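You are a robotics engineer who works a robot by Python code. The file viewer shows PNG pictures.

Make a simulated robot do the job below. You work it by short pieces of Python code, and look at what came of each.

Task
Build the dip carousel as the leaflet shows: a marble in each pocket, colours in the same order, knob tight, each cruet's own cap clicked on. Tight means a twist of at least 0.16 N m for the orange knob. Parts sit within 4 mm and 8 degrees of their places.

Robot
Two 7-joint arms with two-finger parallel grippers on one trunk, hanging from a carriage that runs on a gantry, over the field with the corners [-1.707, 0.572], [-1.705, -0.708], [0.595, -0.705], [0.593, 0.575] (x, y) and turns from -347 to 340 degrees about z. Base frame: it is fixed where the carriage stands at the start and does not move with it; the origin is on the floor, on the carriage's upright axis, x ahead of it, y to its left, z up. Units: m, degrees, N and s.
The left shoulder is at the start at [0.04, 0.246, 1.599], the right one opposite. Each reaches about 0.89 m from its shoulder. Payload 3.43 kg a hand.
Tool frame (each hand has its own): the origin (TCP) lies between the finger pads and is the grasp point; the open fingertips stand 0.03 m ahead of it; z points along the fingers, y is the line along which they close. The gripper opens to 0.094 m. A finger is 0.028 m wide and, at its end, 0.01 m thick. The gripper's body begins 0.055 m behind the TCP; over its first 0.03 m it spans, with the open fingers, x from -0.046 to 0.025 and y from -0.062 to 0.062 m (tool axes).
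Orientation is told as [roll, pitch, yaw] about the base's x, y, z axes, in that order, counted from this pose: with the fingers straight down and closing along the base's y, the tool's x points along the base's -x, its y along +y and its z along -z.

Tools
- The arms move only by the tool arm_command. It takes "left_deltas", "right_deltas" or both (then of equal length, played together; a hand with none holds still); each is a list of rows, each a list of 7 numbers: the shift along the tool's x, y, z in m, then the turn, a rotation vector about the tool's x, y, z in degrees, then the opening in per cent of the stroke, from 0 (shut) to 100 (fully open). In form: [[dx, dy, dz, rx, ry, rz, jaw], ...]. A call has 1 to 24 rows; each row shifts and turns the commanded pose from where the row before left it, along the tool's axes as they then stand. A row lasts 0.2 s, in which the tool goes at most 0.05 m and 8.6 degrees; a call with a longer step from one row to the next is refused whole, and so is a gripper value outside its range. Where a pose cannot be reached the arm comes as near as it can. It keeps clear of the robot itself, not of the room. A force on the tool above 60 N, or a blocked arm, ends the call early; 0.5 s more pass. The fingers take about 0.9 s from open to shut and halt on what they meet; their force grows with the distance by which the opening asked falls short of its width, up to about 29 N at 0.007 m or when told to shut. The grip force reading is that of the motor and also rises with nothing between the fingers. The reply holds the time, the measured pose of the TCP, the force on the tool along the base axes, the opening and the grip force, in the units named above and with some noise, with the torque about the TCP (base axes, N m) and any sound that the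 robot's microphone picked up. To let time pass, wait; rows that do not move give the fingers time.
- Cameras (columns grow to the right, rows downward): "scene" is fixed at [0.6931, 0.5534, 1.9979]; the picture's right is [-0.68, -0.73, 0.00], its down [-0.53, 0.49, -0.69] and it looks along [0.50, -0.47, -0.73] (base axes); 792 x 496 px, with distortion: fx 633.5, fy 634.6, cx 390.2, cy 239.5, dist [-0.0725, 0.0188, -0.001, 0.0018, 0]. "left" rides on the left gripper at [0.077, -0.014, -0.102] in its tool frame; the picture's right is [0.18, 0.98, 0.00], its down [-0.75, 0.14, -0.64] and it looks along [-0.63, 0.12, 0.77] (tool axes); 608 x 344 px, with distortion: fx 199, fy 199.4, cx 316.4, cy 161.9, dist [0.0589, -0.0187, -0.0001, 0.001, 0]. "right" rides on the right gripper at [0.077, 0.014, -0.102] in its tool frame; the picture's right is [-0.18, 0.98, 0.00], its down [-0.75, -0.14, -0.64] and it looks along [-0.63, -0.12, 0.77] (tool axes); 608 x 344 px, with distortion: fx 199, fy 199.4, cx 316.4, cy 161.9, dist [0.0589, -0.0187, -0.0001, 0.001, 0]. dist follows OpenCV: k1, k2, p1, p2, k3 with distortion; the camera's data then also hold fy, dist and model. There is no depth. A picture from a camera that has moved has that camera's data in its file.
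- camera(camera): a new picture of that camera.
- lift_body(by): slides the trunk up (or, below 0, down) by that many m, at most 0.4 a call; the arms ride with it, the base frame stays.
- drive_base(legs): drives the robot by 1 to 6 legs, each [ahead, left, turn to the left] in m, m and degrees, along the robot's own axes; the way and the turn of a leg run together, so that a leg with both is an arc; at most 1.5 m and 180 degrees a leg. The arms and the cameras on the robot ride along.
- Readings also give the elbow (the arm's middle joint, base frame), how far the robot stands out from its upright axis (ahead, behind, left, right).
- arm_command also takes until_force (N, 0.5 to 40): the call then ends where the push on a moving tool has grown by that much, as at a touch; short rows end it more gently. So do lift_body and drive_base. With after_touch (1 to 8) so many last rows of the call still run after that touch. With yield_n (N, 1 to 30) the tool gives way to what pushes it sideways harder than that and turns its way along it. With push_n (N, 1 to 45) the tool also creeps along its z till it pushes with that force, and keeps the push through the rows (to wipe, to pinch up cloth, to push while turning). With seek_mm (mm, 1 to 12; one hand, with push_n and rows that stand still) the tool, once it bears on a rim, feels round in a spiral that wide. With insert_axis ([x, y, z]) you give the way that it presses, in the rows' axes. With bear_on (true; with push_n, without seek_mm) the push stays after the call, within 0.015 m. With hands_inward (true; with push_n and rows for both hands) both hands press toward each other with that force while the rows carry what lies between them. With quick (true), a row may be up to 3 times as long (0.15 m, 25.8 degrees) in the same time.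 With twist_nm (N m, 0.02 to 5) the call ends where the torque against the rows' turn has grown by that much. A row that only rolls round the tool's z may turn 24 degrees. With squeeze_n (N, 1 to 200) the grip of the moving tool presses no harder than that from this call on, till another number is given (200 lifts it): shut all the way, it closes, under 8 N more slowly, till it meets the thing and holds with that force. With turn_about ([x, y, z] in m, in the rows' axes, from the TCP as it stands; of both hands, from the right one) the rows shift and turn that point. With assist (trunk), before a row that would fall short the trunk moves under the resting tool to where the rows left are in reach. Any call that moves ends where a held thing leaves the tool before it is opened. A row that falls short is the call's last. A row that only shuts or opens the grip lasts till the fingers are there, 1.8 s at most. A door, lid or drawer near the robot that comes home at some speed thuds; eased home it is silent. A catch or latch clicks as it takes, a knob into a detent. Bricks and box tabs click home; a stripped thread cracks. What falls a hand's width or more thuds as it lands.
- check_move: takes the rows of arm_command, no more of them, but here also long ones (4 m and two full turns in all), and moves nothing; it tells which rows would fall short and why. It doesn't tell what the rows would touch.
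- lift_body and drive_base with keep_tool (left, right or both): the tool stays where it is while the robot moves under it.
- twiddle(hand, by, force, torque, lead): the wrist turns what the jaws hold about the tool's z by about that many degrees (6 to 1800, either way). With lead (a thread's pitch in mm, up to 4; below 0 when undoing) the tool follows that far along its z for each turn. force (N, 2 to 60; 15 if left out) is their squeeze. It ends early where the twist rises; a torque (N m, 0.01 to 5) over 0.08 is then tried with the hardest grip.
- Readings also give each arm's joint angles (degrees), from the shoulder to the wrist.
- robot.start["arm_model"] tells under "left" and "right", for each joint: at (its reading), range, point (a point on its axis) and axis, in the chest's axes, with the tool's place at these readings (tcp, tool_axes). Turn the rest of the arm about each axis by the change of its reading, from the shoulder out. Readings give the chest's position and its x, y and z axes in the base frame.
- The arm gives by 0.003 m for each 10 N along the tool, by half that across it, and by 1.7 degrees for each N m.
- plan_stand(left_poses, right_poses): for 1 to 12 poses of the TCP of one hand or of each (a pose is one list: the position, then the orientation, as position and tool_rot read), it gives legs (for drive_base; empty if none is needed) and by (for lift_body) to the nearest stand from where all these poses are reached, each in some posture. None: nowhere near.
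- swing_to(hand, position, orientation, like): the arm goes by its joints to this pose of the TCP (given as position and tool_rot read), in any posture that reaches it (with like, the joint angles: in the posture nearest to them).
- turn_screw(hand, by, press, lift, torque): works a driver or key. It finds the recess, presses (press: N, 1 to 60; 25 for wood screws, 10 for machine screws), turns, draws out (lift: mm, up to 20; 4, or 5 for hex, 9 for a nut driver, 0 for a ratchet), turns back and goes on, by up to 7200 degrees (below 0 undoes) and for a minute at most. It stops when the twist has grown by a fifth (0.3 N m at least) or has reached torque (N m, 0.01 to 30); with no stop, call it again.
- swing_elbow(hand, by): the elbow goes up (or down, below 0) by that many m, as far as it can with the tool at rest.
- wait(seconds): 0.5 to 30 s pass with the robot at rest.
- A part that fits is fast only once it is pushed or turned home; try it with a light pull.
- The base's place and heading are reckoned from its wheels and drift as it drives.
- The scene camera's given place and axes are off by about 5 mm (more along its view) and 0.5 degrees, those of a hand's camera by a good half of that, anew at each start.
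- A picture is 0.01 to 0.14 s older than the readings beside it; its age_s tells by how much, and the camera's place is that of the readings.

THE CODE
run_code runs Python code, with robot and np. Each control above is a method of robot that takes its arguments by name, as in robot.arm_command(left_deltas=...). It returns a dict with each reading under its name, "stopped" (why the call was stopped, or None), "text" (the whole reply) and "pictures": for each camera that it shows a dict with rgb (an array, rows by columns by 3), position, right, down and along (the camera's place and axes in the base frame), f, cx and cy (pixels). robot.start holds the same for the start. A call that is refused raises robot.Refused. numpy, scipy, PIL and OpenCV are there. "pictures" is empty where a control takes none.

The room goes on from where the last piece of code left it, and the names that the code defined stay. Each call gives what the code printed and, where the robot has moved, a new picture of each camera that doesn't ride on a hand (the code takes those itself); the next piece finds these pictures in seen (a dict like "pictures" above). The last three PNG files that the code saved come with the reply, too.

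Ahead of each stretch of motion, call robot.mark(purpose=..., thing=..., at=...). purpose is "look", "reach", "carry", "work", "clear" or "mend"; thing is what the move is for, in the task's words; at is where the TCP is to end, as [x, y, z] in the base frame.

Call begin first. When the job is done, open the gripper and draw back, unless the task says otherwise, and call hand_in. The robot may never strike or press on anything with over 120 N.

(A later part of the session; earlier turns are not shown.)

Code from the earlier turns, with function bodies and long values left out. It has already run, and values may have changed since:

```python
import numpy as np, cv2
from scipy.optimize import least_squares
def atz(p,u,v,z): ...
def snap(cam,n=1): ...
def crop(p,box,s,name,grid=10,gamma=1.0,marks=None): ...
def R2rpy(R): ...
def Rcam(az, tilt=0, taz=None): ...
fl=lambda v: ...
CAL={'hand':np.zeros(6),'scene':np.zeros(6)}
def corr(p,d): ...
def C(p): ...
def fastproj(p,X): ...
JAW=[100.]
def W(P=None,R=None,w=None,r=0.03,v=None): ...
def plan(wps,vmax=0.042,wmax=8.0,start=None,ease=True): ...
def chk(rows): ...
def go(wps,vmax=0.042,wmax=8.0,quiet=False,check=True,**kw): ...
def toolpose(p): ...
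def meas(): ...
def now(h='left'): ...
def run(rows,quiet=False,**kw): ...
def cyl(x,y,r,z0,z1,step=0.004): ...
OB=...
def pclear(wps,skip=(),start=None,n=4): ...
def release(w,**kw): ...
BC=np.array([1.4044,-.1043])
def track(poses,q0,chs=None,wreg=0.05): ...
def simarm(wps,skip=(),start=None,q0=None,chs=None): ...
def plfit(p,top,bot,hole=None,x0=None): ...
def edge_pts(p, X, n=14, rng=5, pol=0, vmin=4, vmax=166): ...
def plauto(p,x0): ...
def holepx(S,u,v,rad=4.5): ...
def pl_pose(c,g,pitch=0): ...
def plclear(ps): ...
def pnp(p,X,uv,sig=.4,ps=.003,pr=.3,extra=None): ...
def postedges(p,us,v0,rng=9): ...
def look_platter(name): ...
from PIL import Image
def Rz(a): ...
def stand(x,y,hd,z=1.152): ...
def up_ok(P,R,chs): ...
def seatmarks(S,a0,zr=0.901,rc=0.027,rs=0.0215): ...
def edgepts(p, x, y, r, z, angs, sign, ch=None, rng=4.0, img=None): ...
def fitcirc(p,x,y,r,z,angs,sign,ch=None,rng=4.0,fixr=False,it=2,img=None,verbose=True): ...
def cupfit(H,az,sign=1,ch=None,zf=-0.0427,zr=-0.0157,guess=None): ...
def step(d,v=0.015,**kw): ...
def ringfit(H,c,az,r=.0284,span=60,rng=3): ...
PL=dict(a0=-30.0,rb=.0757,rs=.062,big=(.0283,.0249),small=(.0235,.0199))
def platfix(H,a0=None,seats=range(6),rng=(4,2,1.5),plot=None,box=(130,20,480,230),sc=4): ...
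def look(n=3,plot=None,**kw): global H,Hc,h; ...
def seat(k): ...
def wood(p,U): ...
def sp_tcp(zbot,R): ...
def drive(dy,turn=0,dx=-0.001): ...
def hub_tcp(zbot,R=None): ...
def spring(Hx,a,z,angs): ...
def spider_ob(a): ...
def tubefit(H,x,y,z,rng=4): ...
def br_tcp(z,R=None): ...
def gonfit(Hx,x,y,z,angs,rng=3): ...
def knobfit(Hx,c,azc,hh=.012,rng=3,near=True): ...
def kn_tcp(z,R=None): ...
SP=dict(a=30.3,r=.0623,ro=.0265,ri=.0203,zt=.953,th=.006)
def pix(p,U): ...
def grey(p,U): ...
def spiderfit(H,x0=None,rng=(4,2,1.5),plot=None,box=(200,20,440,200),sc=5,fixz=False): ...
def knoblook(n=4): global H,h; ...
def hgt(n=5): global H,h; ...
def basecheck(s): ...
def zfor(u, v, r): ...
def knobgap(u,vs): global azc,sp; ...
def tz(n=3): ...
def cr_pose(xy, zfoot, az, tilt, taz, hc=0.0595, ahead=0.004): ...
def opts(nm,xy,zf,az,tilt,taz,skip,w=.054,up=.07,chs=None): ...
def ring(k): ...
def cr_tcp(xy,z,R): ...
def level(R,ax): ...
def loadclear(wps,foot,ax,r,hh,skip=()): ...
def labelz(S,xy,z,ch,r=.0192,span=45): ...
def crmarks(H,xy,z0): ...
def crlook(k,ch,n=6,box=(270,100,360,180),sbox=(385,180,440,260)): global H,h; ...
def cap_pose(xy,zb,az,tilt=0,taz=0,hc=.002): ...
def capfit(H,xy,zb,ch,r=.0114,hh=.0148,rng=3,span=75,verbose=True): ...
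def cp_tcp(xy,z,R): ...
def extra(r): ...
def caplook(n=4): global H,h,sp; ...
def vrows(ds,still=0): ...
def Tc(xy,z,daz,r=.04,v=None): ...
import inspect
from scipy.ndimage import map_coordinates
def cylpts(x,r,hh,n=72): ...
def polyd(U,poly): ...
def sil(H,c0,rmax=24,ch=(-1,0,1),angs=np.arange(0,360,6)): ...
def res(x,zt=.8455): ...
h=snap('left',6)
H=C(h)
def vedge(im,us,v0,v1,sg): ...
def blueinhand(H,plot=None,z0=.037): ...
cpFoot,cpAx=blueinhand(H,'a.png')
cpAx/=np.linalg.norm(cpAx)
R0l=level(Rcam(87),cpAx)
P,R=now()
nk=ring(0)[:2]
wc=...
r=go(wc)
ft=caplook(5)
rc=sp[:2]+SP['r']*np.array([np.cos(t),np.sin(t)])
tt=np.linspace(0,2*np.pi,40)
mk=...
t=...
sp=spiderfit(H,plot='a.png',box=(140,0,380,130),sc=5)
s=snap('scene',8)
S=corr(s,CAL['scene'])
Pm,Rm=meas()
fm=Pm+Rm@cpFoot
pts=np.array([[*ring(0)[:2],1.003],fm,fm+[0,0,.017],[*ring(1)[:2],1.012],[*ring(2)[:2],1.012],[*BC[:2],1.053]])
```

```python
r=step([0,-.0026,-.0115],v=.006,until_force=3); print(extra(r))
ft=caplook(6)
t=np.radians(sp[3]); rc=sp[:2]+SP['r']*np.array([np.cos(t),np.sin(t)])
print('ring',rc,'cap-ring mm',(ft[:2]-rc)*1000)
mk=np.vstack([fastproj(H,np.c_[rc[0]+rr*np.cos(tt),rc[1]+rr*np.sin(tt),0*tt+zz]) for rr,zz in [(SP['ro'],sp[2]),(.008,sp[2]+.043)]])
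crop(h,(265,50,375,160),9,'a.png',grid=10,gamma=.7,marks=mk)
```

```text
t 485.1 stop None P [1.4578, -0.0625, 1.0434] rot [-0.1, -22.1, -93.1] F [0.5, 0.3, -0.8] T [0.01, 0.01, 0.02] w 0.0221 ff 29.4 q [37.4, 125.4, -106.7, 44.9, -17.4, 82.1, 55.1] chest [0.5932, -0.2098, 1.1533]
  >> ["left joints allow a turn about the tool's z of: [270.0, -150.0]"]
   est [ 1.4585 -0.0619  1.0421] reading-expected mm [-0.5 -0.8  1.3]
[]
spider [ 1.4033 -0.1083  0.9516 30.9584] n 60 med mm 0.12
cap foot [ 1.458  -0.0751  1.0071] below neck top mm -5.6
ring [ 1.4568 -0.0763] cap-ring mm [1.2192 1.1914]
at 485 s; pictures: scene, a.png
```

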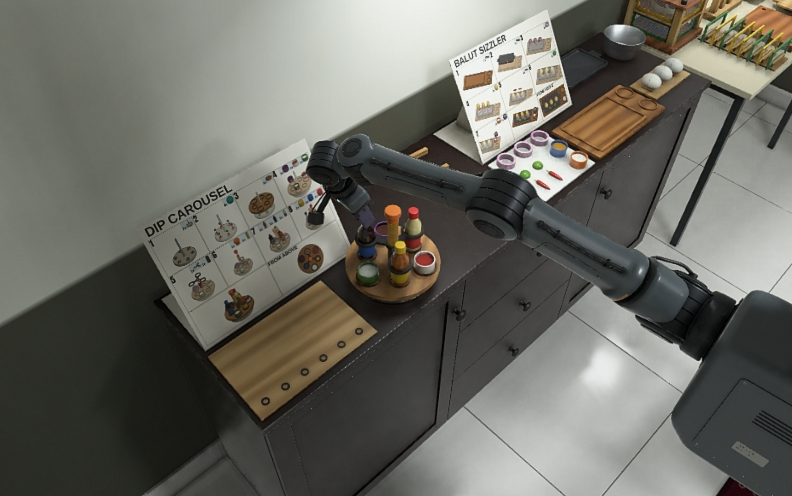

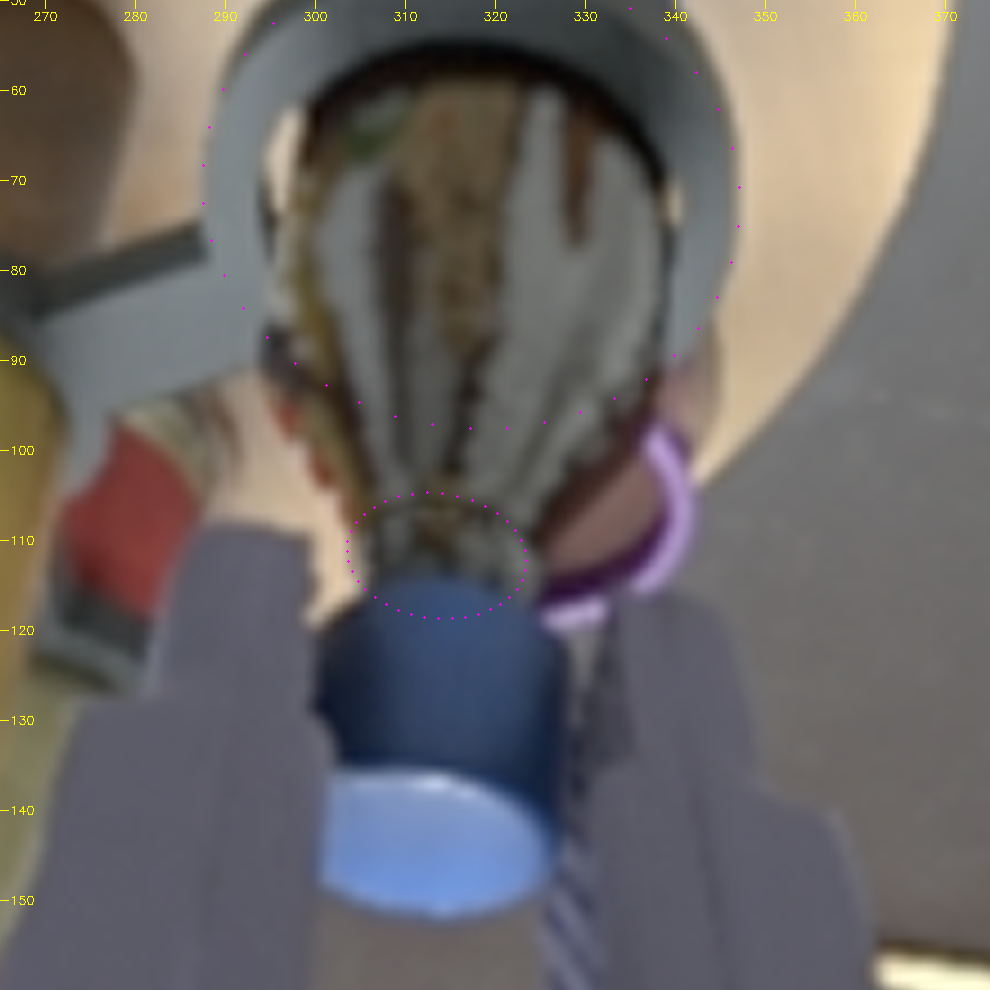

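```python
Pm,Rm=meas()
robot.mark(purpose='work',thing='blue cap',at=[float(v) for v in Pm+[0,-.001,-.0125]])
rows=[fl(np.r_[Rm.T@np.array(d),0,0,0,0]) for d in ([0,-.0008,-.003],[0,0,-.003],[0,0,-.002],[0,0,-.002],[0,0,-.0015],[0,0,-.0015],[0,0,-.0015],[0,0,-.0015])]
r=run(rows,until_force=8); print(extra(r))
ft=caplook(6)
t=np.radians(sp[3]); rc=sp[:2]+SP['r']*np.array([np.cos(t),np.sin(t)])
print('ring',rc,'cap-ring mm',(ft[:2]-rc)*1000)
blueinhand(H)
crop(h,(265,50,375,160),9,'a.png',grid=10,gamma=.7)
```

```text
t 487.5 stop stopped in row 8 (left hand): the force on the tool changed by as much as was asked; the commanded pose now lies on the row's line, as far along as the tool got P [1.4581, -0.062, 1.0311] rot [-0.4, -22.4, -92.9] F [0.0, -0.2, 3.2] T [-0.09, 0.11, -0.01] w 0.0221 ff 29.4 q [38.8, 125.0, -107.4, 45.4, -17.7, 81.2, 54.8] chest [0.5935, -0.2098, 1.1533]
  >> ["left joints allow a turn about the tool's z of: [280.0, -150.0]", 'heard: snap', "stopped in row 8 (left hand): the force on the tool changed by as much as was asked; the commanded pose now lies on the row's line, as far along as the tool got"]
   est [ 1.4584 -0.062   1.0307] reading-expected mm [-0.1  0.7  4.6]
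['heard: snap', "stopped in row 8 (left hand): the force on the tool changed by as much as was asked; the commanded pose now lies on the row's line, as far along as the tool got"]
spider [ 1.4037 -0.1066  0.9516 30.438 ] n 53 med mm 0.1
cap foot [ 1.4571 -0.0749  0.996 ] below neck top mm 5.5
ring [ 1.4574 -0.075 ] cap-ring mm [-0.2557  0.1592]
fit [  0.0009   0.0001  -0.037   -0.6991 -25.0763   0.0181] foot [ 0.0009 -0.0001  0.037 ] axis [-0.4238 -0.0118 -0.9057] res 0.27
at 487 s; pictures: scene, a.png
```

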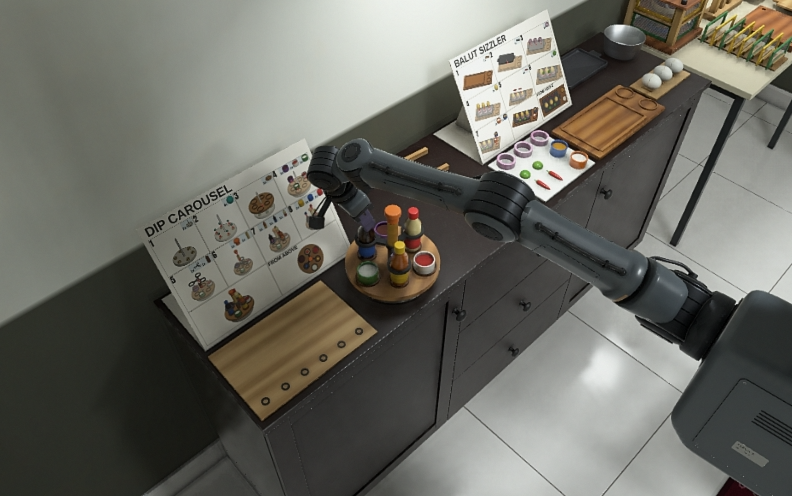

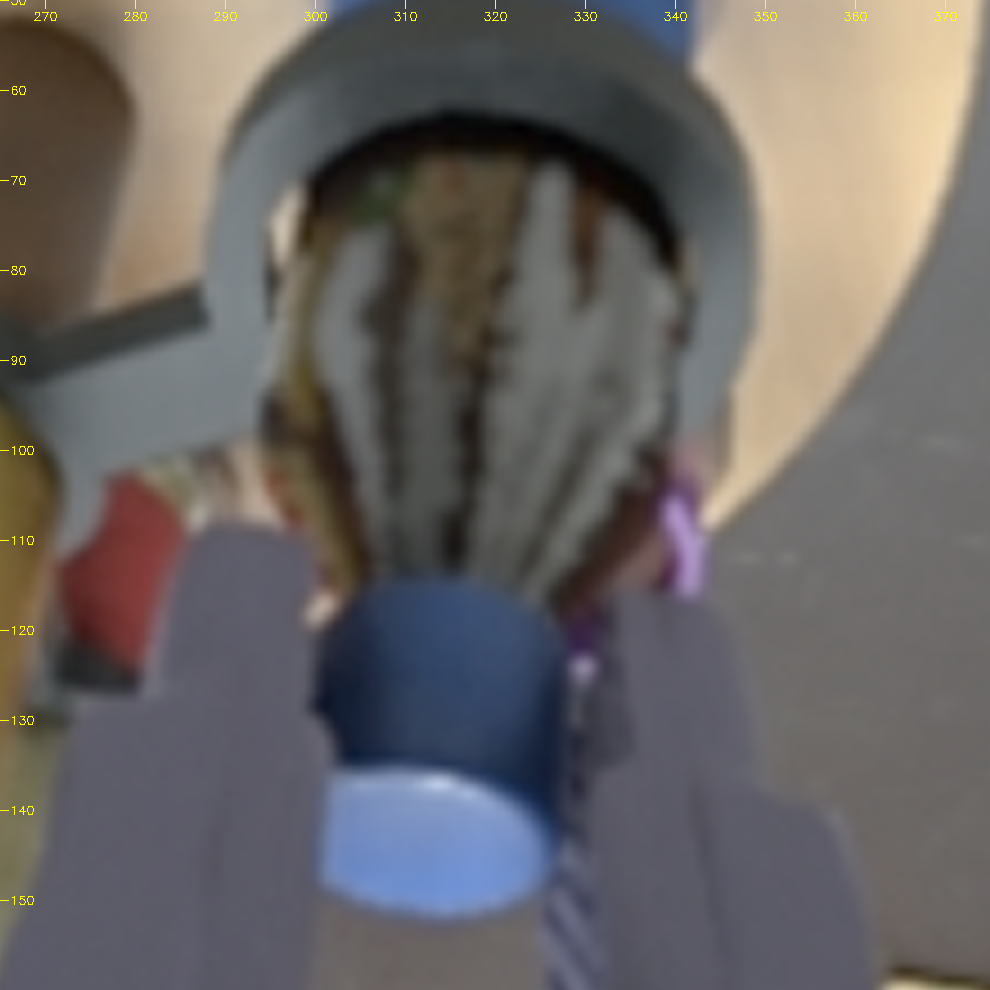

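```python
Pseat=meas()[0].copy()
r=run(vrows([.002,.0025],4)); print(extra(r)); print([l for l in r['text'].split('\n') if 'mean force' in l])
ft=caplook(6)
t=np.radians(sp[3]); rc=sp[:2]+SP['r']*np.array([np.cos(t),np.sin(t)])
print('ring',rc,'cap-ring mm',(ft[:2]-rc)*1000, 'moved',(meas()[0]-Pseat)*1000)
crop(h,(255,0,385,160),6,'a.png',grid=10,gamma=.7)
```

```text
t 488.7 stop None P [1.4583, -0.0634, 1.0352] rot [-0.4, -22.4, -92.9] F [-1.0, -0.5, -0.8] T [-0.01, 0.09, -0.02] w 0.0221 ff 29.4 q [38.3, 125.1, -107.1, 45.2, -17.8, 81.5, 54.9] chest [0.593, -0.2099, 1.1533]
  >> ["left joints allow a turn about the tool's z of: [270.0, -150.0]"]
   est [ 1.4585 -0.0624  1.0351] reading-expected mm [ 0.2 -1.4 -0.4]
[]
['left_mean force: [-0.55, -0.36, -1.27]', 'right_mean force: [-0.16, 0.1, -0.34]']
spider [ 1.4037 -0.1065  0.9508 30.252 ] n 52 med mm 0.1
cap foot [ 1.457  -0.0758  0.9981] below neck top mm 2.6
ring [ 1.4575 -0.0751] cap-ring mm [-0.4986 -0.668 ] moved [ 0.2 -1.4  4.1]
at 489 s; pictures: scene, a.png
```

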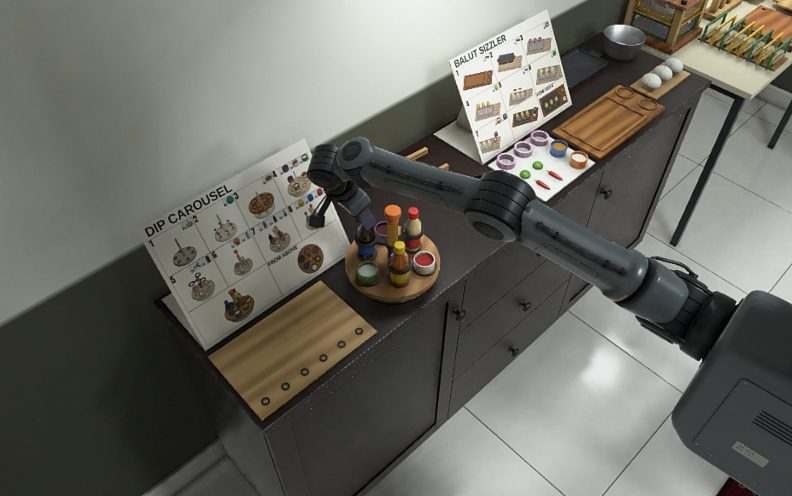

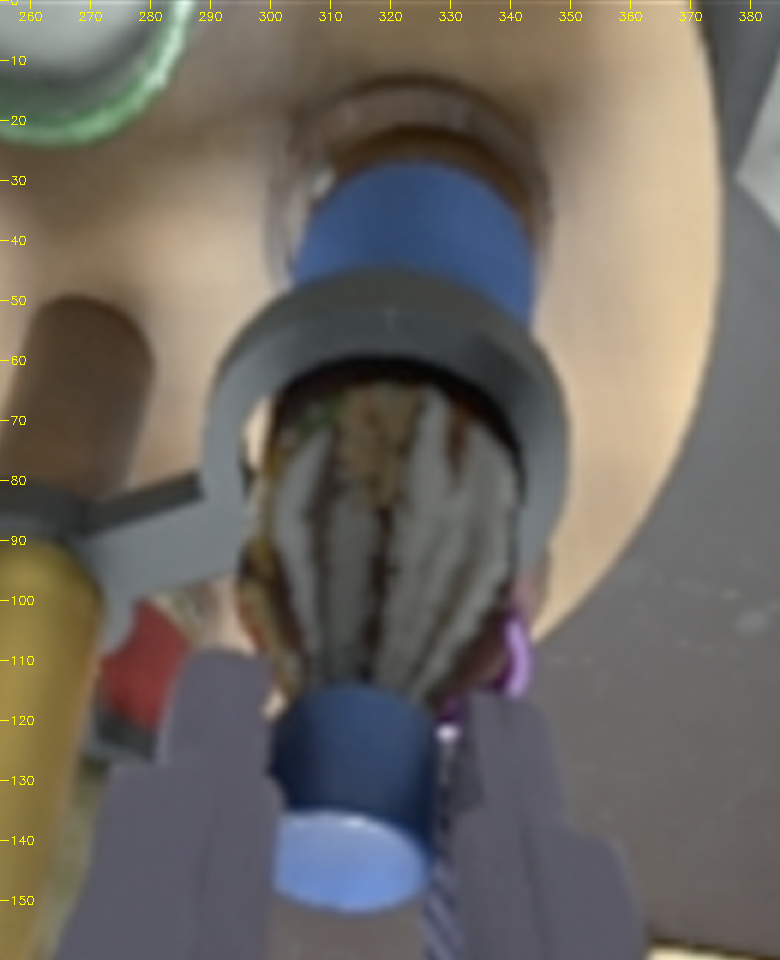

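```python
r=run(vrows([-.002,-.0015,-.001]),until_force=4.5); print(extra(r))
ft=caplook(6)
t=np.radians(sp[3]); rc=sp[:2]+SP['r']*np.array([np.cos(t),np.sin(t)])
print('ring',rc,'cap-ring mm',(ft[:2]-rc)*1000, 'moved',(meas()[0]-Pseat)*1000)
P,R=now()
OB['bluecap']=cyl(ft[0],ft[1]+.001,.0115,.996,1.013)
wq=[W(P-.03*R[:,2],R,w=.040,r=.015,v=.022),W([1.425,.02,1.13],Rcam(87,8,87),w=.07,r=.05),W([1.385,.035,1.19],Rcam(87),w=.094)]
JAW0=JAW[0]; JAW[0]=.038/.00094
print(pclear(wq,n=5)); print(chk(plan(wq)[0])); simarm(wq); JAW[0]=JAW0
```

```text
t 489.9 stop None P [1.457, -0.064, 1.0317] rot [-0.5, -22.5, -93.0] F [-0.9, 0.1, 2.8] T [-0.1, 0.09, 0.02] w 0.0221 ff 29.0 q [38.6, 125.1, -107.3, 45.7, -17.8, 81.0, 54.7] chest [0.5934, -0.2098, 1.1534]
  >> ["left joints allow a turn about the tool's z of: [280.0, -160.0]"]
   est [ 1.4581 -0.0629  1.0308] reading-expected mm [-1.2 -1.6  0.7]
[]
spider [ 1.4051 -0.1065  0.9513 30.419 ] n 52 med mm 0.1
cap foot [ 1.4581 -0.0752  0.9958] below neck top mm 5.5
ring [ 1.4588 -0.075 ] cap-ring mm [-0.7505 -0.1995] moved [-1.1 -2.   0.6]
[(0.0073, 'bluecap', 'tip', 0), (0.0125, 'cr_blue', 'tip', 0), (0.0163, 'knob', 'finger', 0), (0.0199, 'brass', 'tip', 0), (0.026, 'post', 'tip', 0)]
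every row is in reach
arm (0.1524, 'knob', 'j5', 0) max err 0.0 end q [  16.  143. -112.   57.  -16.   83.   48.]
at 490 s; pictures: scene
```

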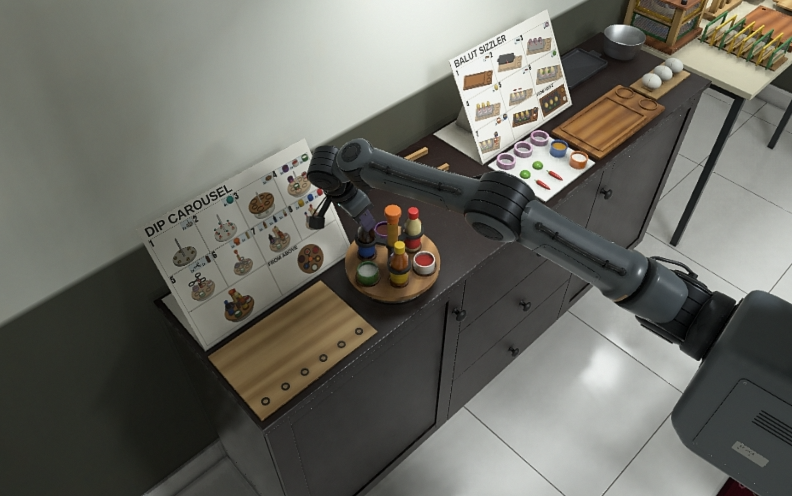

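```python
wq=[W(P-.03*R[:,2],R,w=.040,r=.015,v=.022),W([1.43,-.02,1.135],Rcam(87,10,87),w=.07,r=.05),W([1.385,-.005,1.22],Rcam(87),w=.094)]
JAW0=JAW[0]; JAW[0]=.038/.00094
c=pclear(wq,n=5); print(c); t_=chk(plan(wq)[0]); print(t_); JAW[0]=JAW0
assert c[0][0]>.006 and 'every row' in t_
robot.mark(purpose='clear',thing='blue cap',at=[1.385,-.005,1.22])
r=release(.038); print(extra(r))
r=go(wq); print(extra(r))
h=snap('left',8); H=C(h); crop(h,(240,0,420,150),6,'a.png',grid=20,gamma=.8)
s=snap('scene',8); crop(s,(325,190,455,315),8,'b.png',grid=20,gamma=.8)
crop(s,(130,130,360,360),5,'c.png',grid=0)
```

```text
[(0.0074, 'bluecap', 'tip', 0), (0.0127, 'cr_blue', 'tip', 0), (0.0164, 'knob', 'finger', 0), (0.02, 'brass', 'tip', 0), (0.0261, 'post', 'tip', 0)]
every row is in reach
t 490.7 stop None P [1.4586, -0.0634, 1.0312] rot [-0.5, -22.5, -93.0] F [-1.0, -0.5, -0.1] T [-0.03, -0.01, 0.0] w 0.038 ff 0.0 q [38.6, 124.9, -107.3, 45.5, -17.8, 81.0, 54.8] chest [0.5932, -0.2098, 1.1533]
  >> ["left joints allow a turn about the tool's z of: [280.0, -160.0]"]
   est [ 1.4583 -0.063   1.0308] reading-expected mm [ 0.8 -0.5  0. ]
[]
t 492.6 stop None P [1.3846, -0.0058, 1.2197] rot [0.2, 0.1, -93.2] F [0.2, -0.1, 0.4] T [-0.01, 0.0, -0.02] w 0.0941 ff 0.0 q [11.0, 145.1, -106.1, 58.1, -19.0, 85.0, 49.2] chest [0.5933, -0.2098, 1.1533]
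  >> ["left joints allow a turn about the tool's z of: [260.0, -130.0]"]
   est [ 1.385  -0.0052  1.2198] reading-expected mm [-0.1 -0.8 -0.7]
[]
at 493 s; pictures: scene, a.png, b.png, c.png
```

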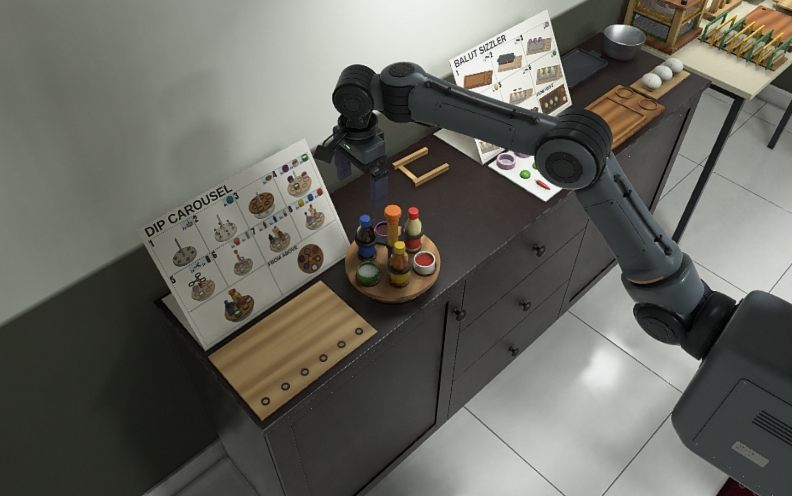

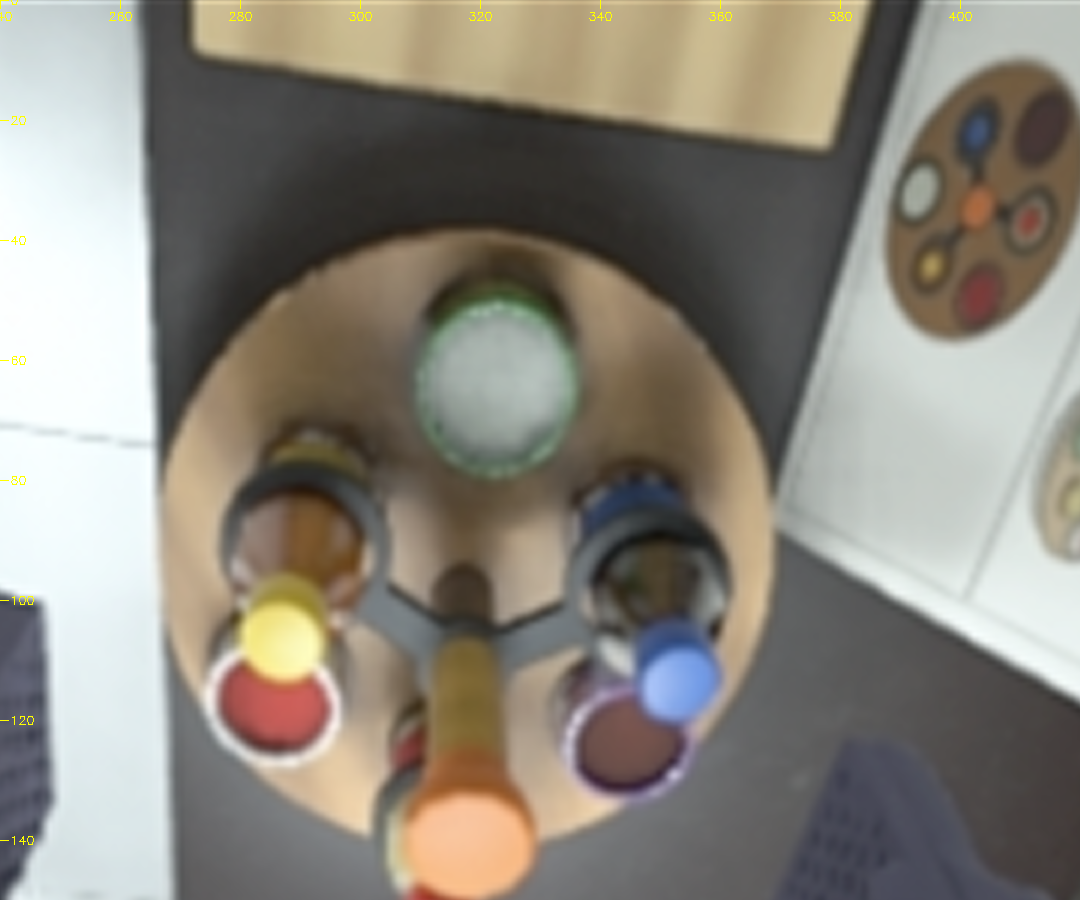

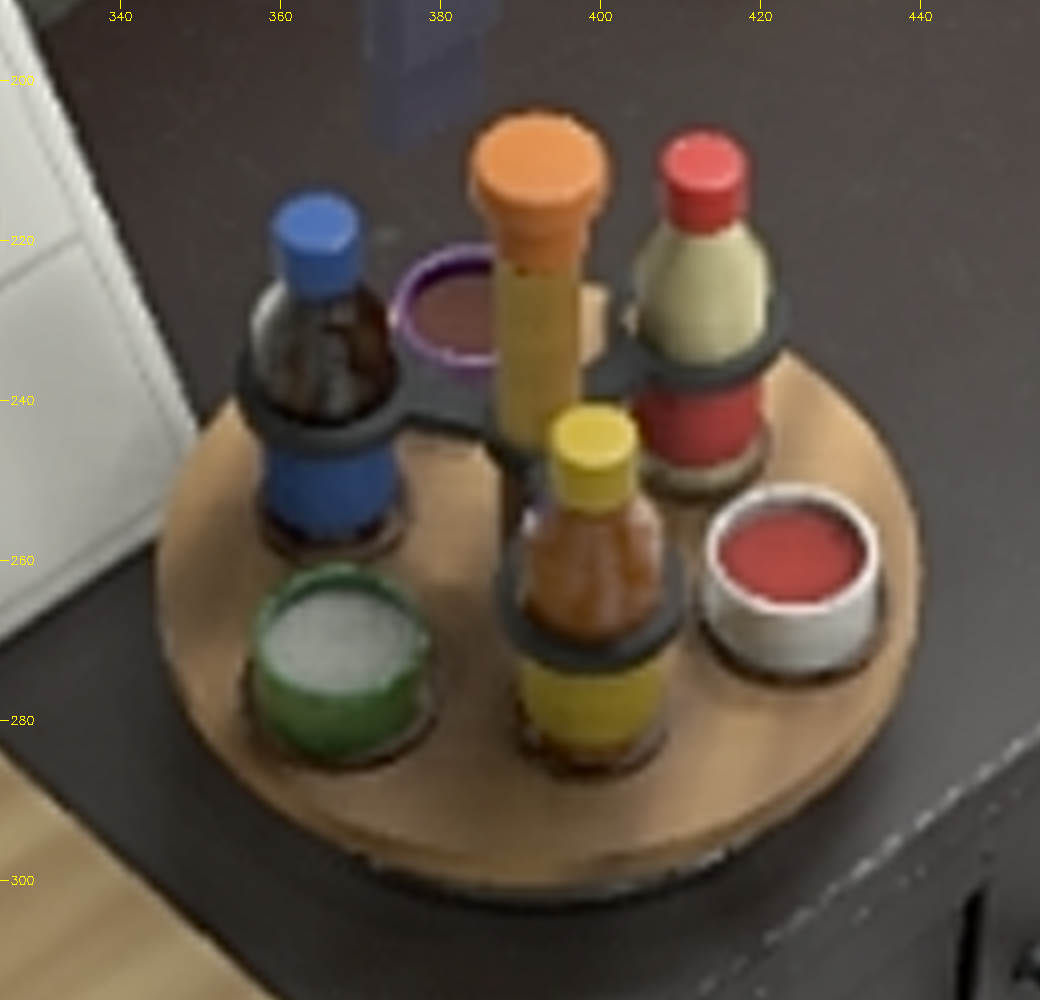

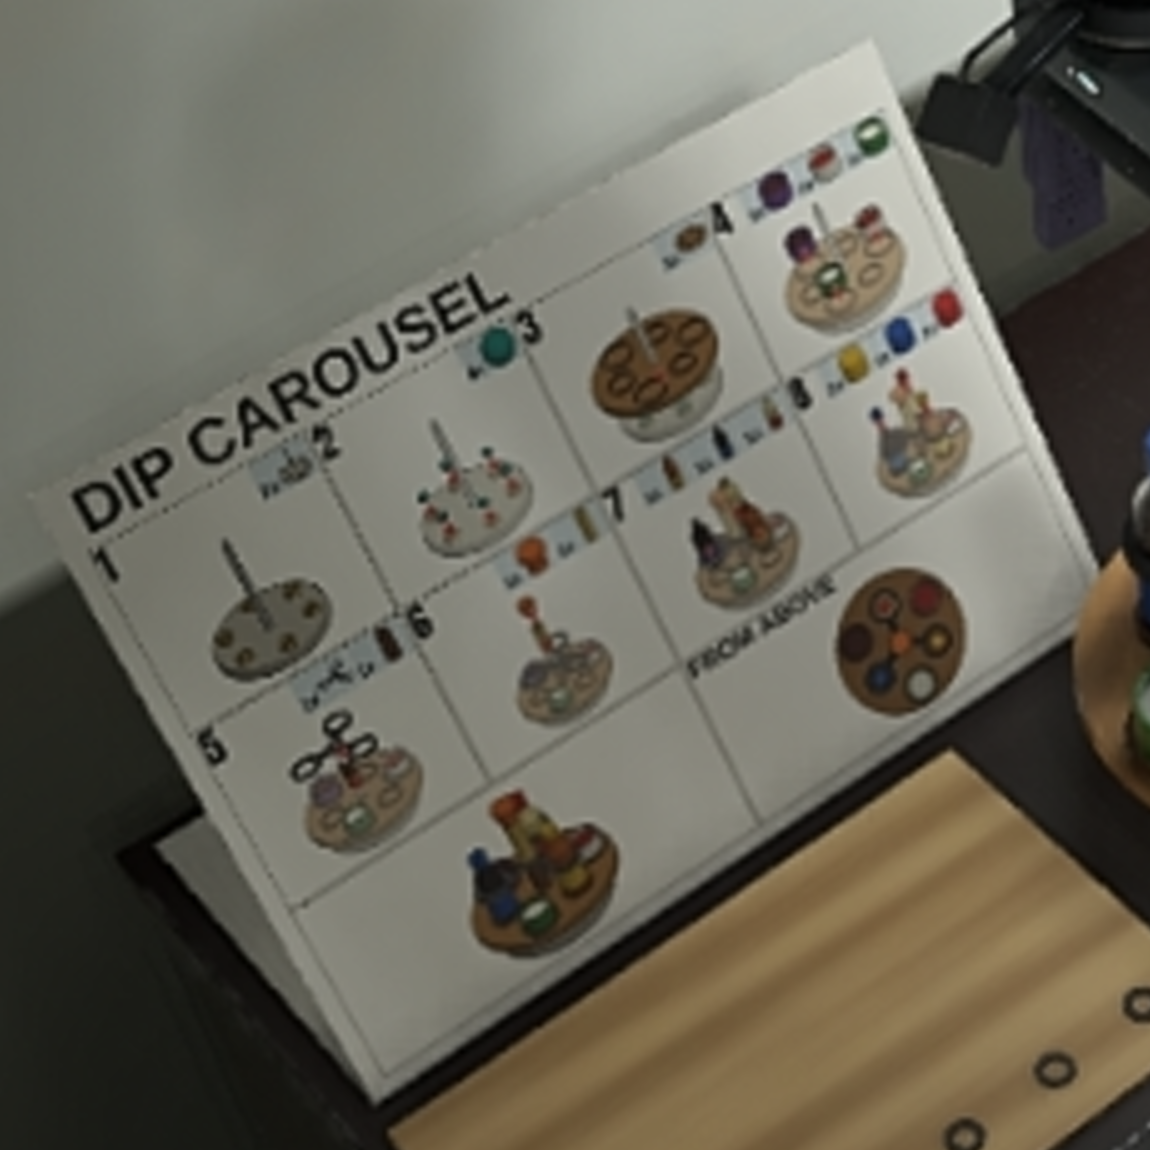

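```python
sp=spiderfit(H); c0=sp[:2]; dz=sp[2]-.953
def pol(p): d=np.array(p[:2])-c0; return round(float(np.hypot(*d))*1000,1),round(float(np.degrees(np.arctan2(d[1],d[0]))),1)
print('nominal radii',PL['rb'],PL['rs'],SP['r'])
for n_,(u,v),z in [('green',(323,64.8),.925),('white',(285.6,116.2),.925),('purple',(344.8,123.6),.925),('yellow cap',(287,106.8),1.012),('blue cap',(353.3,114.2),1.013),('knob',(318.2,140.8),1.053)]:
    print(n_,pol(atz(H,u,v,z+dz)))
s0=robot.start['pictures']['scene']['rgb']
Image.fromarray(np.vstack([crop(s0,(120,0,720,430),1.6,None,grid=0),crop(s,(120,0,720,430),1.6,None,grid=0)])).save('a.png')
```

```text
spider [ 1.4042 -0.1073  0.9446 30.3549] n 24 med mm 0.33
nominal radii 0.0757 0.062 0.0623
green (78.2, 90.2)
white (74.3, -152.6)
purple (75.8, -27.9)
yellow cap (63.0, 152.2)
blue cap (64.5, 28.7)
knob (3.4, -79.2)
at 493 s; pictures: a.png
```

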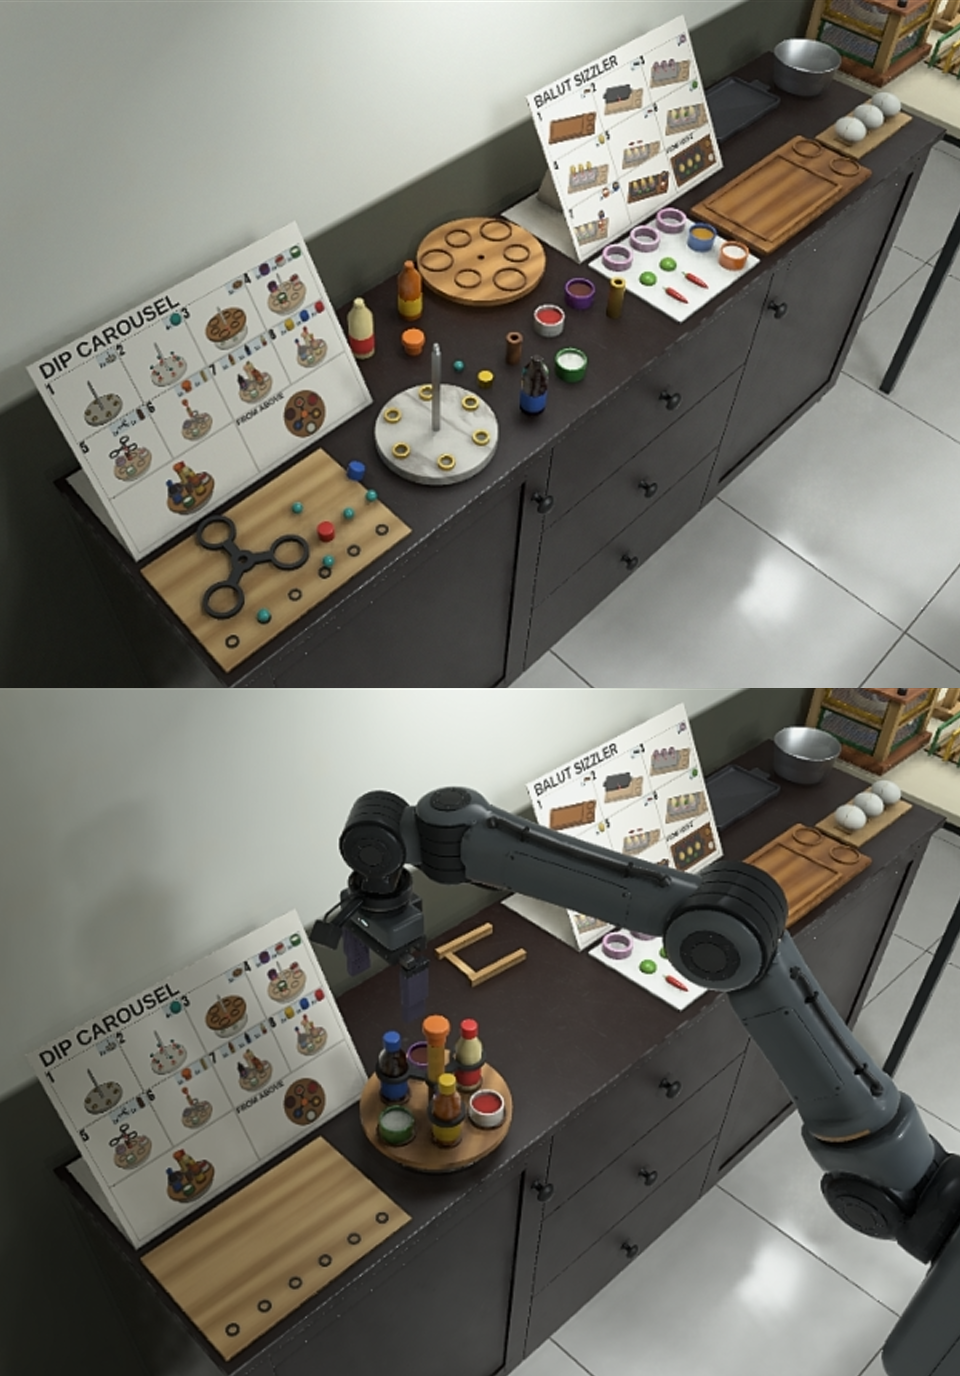

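```python
dz=-.0015
f=fitcirc(H,BC[0],BC[1],.1105,.897+dz,np.r_[np.arange(-15,141,4),np.arange(-60,-35,4)],-1,ch=[1,0,-1],rng=3,fixr=False,verbose=False); print('platter',np.round(f[:3],4)); c0=np.array(f[:2])
mk=[f[3][:,:2]]
for n_,k,(u,v) in [('green',2,(323,64.8)),('white',4,(285.6,116.2)),('purple',0,(344.8,123.6))]:
    p=atz(H,u,v,.925+dz); print(n_,pol(p),'off seat mm',((p[:2]-c0-(seat(k)[:2]-np.array(BC[:2])))*1000).round(1))
for n_,k,(u,v) in [('yellow cap',3,(287,106.8)),('blue cap',1,(353.3,114.2))]:
    p=atz(H,u,v,1.0125+dz); print(n_,pol(p),'off seat mm',((p[:2]-c0-(seat(k)[:2]-np.array(BC[:2])))*1000).round(1))
S=corr(s,CAL['scene'])
mk=np.vstack([fastproj(S,np.c_[seat(k)[0]+rr*np.cos(tt),seat(k)[1]+rr*np.sin(tt),0*tt+zz]) for k,rr,zz in [(0,.024,.925),(2,.024,.925),(4,.024,.925),(1,.0113,1.012),(3,.0113,1.012),(5,.0113,1.012)]])
crop(s,(340,195,445,300),10,'b.png',grid=0,gamma=.8,marks=mk)
```

```text
platter [ 1.4092 -0.1071  0.1099]
green (80.0, 94.2) off seat mm [-5.6  4.1]
white (76.8, -156.4) off seat mm [-4.9  7.3]
purple (68.2, -27.9) off seat mm [-5.4  5.8]
yellow cap (68.5, 151.4) off seat mm [-6.3  1.9]
blue cap (60.2, 34.2) off seat mm [-3.8  2.6]
at 493 s; pictures: b.png
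```

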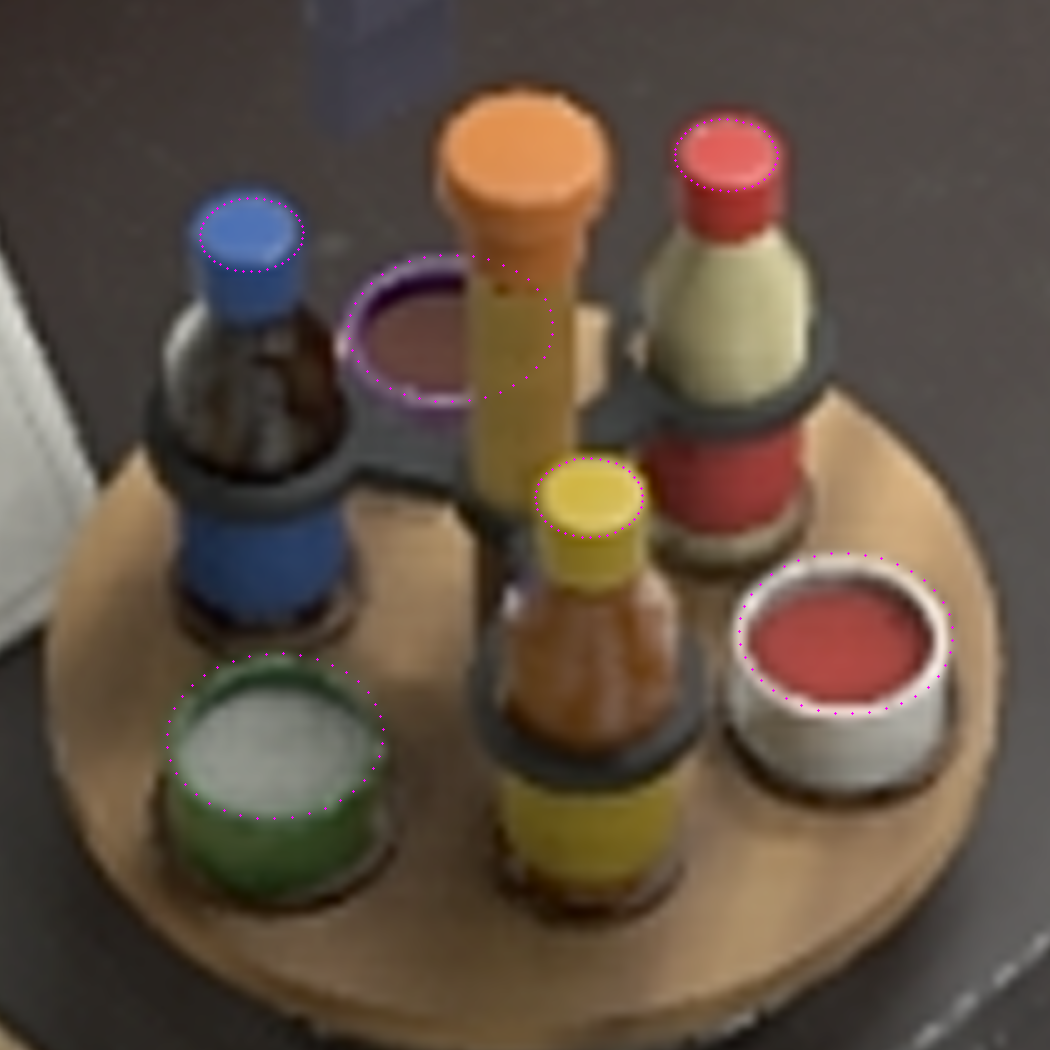

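```python
a=H['rgb'].astype(float); rb=cv2.GaussianBlur(a@[1,0,-1.],(0,0),.5); U=[]
for an in np.r_[np.arange(-200,20,5),np.arange(50,75,5),np.arange(110,135,5)]:
    s_=np.arange(44,60,.1); u=318+s_*np.cos(np.radians(an)); v=90+s_*np.sin(np.radians(an)); p=map_coordinates(rb,[v,u],order=3); j=np.argmin(np.gradient(p))
    if p[0]>25 and p[-1]<15: U.append((u[j],v[j]))
U=np.array(U); X=np.array([atz(H,u,v,.897+dz) for u,v in U])
q=least_squares(lambda x:(np.hypot(X[:,0]-x[0],X[:,1]-x[1])-x[2])/.0007,[BC[0],BC[1],.11],loss='soft_l1'); print(len(U),q.x.round(4),np.median(np.abs(q.fun))*.7); c0=q.x[:2]
for n_,k,(u,v),z in [('green',2,(323,64.8),.925),('white',4,(285.6,116.2),.925),('purple',0,(344.8,123.6),.925),('yellow cap',3,(287,106.8),1.0125),('blue cap',1,(353.3,114.2),1.0125)]:
    p=atz(H,u,v,z+dz); print(n_,pol(p),'off seat mm',((p[:2]-c0-(seat(k)[:2]-np.array(BC[:2])))*1000).round(1))
crop(h,(255,25,385,155),8,'a.png',grid=10,gamma=.8,marks=np.vstack([U,f[3][:,:2]]) if False else U)
print(f[3][:5])
```

```text
47 [ 1.4034 -0.1031  0.1103] 0.6446729523050532
green (75.8, 90.0) off seat mm [0.2 0.1]
white (73.3, -151.7) off seat mm [0.9 3.4]
purple (75.2, -28.5) off seat mm [0.4 1.8]
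yellow cap (61.5, 152.1) off seat mm [-0.5 -2. ]
blue cap (63.1, 28.2) off seat mm [ 2.  -1.3]
[[328.0489  43.366 ]
 [323.9542  42.3296]
 [319.7341  42.2284]
 [307.1911  43.6797]
 [302.8362  43.8811]]
at 493 s; pictures: a.png
```

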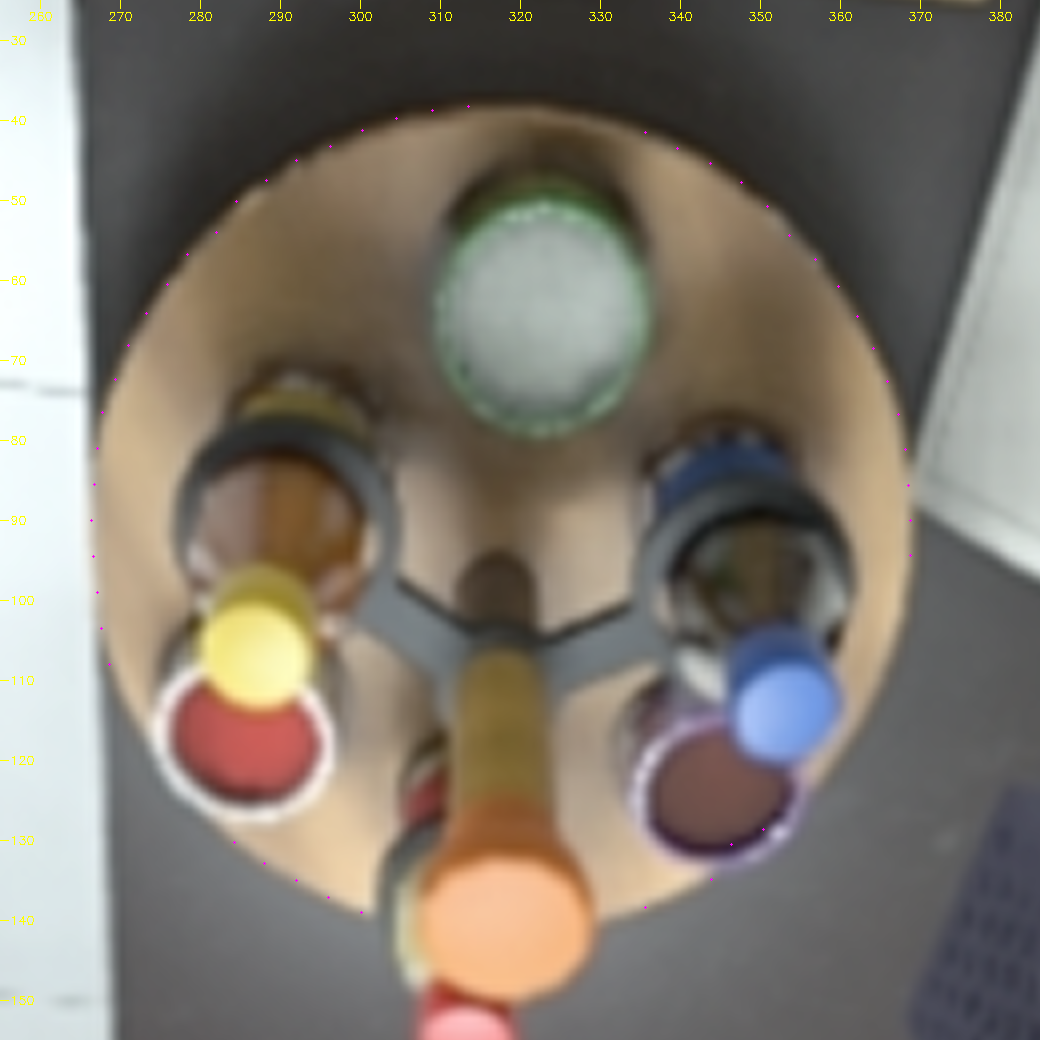

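```python
g=cv2.GaussianBlur(a[...,1],(0,0),.4); U=[]
for an in np.r_[np.arange(-35,221,8)]:
    s_=np.arange(8,13,.05); u=285.6+s_*np.cos(np.radians(an)); v=117+s_*np.sin(np.radians(an)); p=map_coordinates(g,[v,u],order=3); j=np.argmax(p)
    if 0<j<len(s_)-1: U.append((u[j],v[j]))
U=np.array(U); X=np.array([atz(H,u,v,.925+dz) for u,v in U])
q=least_squares(lambda x:(np.hypot(X[:,0]-x[0],X[:,1]-x[1])-x[2])/.0005,[*seat(4)[:2],.023],loss='soft_l1'); print(len(U),q.x.round(4),'off seat mm',((q.x[:2]-c0-(seat(4)[:2]-np.array(BC[:2])))*1000).round(1))
Sg=cv2.GaussianBlur(S['rgb'][...,1].astype(float),(0,0),.4); U2=[]
for an in np.r_[np.arange(-200,21,8)]:
    s_=np.arange(.7,1.3,.01); u=423.9+10*s_*np.cos(np.radians(an)); v=258.4+7.3*s_*np.sin(np.radians(an)); p=map_coordinates(Sg,[v,u],order=3); j=np.argmax(p)
    if 0<j<len(s_)-1: U2.append((u[j],v[j]))
X=np.array([atz(S,u,v,.925) for u,v in U2]); q2=least_squares(lambda x:(np.hypot(X[:,0]-x[0],X[:,1]-x[1])-q.x[2])/.0005,seat(4)[:2],loss='soft_l1'); print('scene',((q2.x-seat(4)[:2])*1000).round(1))
```

```text
32 [ 1.3388 -0.1418  0.0229] off seat mm [ 0.9 -0.6]
scene [-0.3  1.6]
at 493 s; pictures: none, as the robot has not moved
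```

Request:
hand_in()

```text
Handed in.
```

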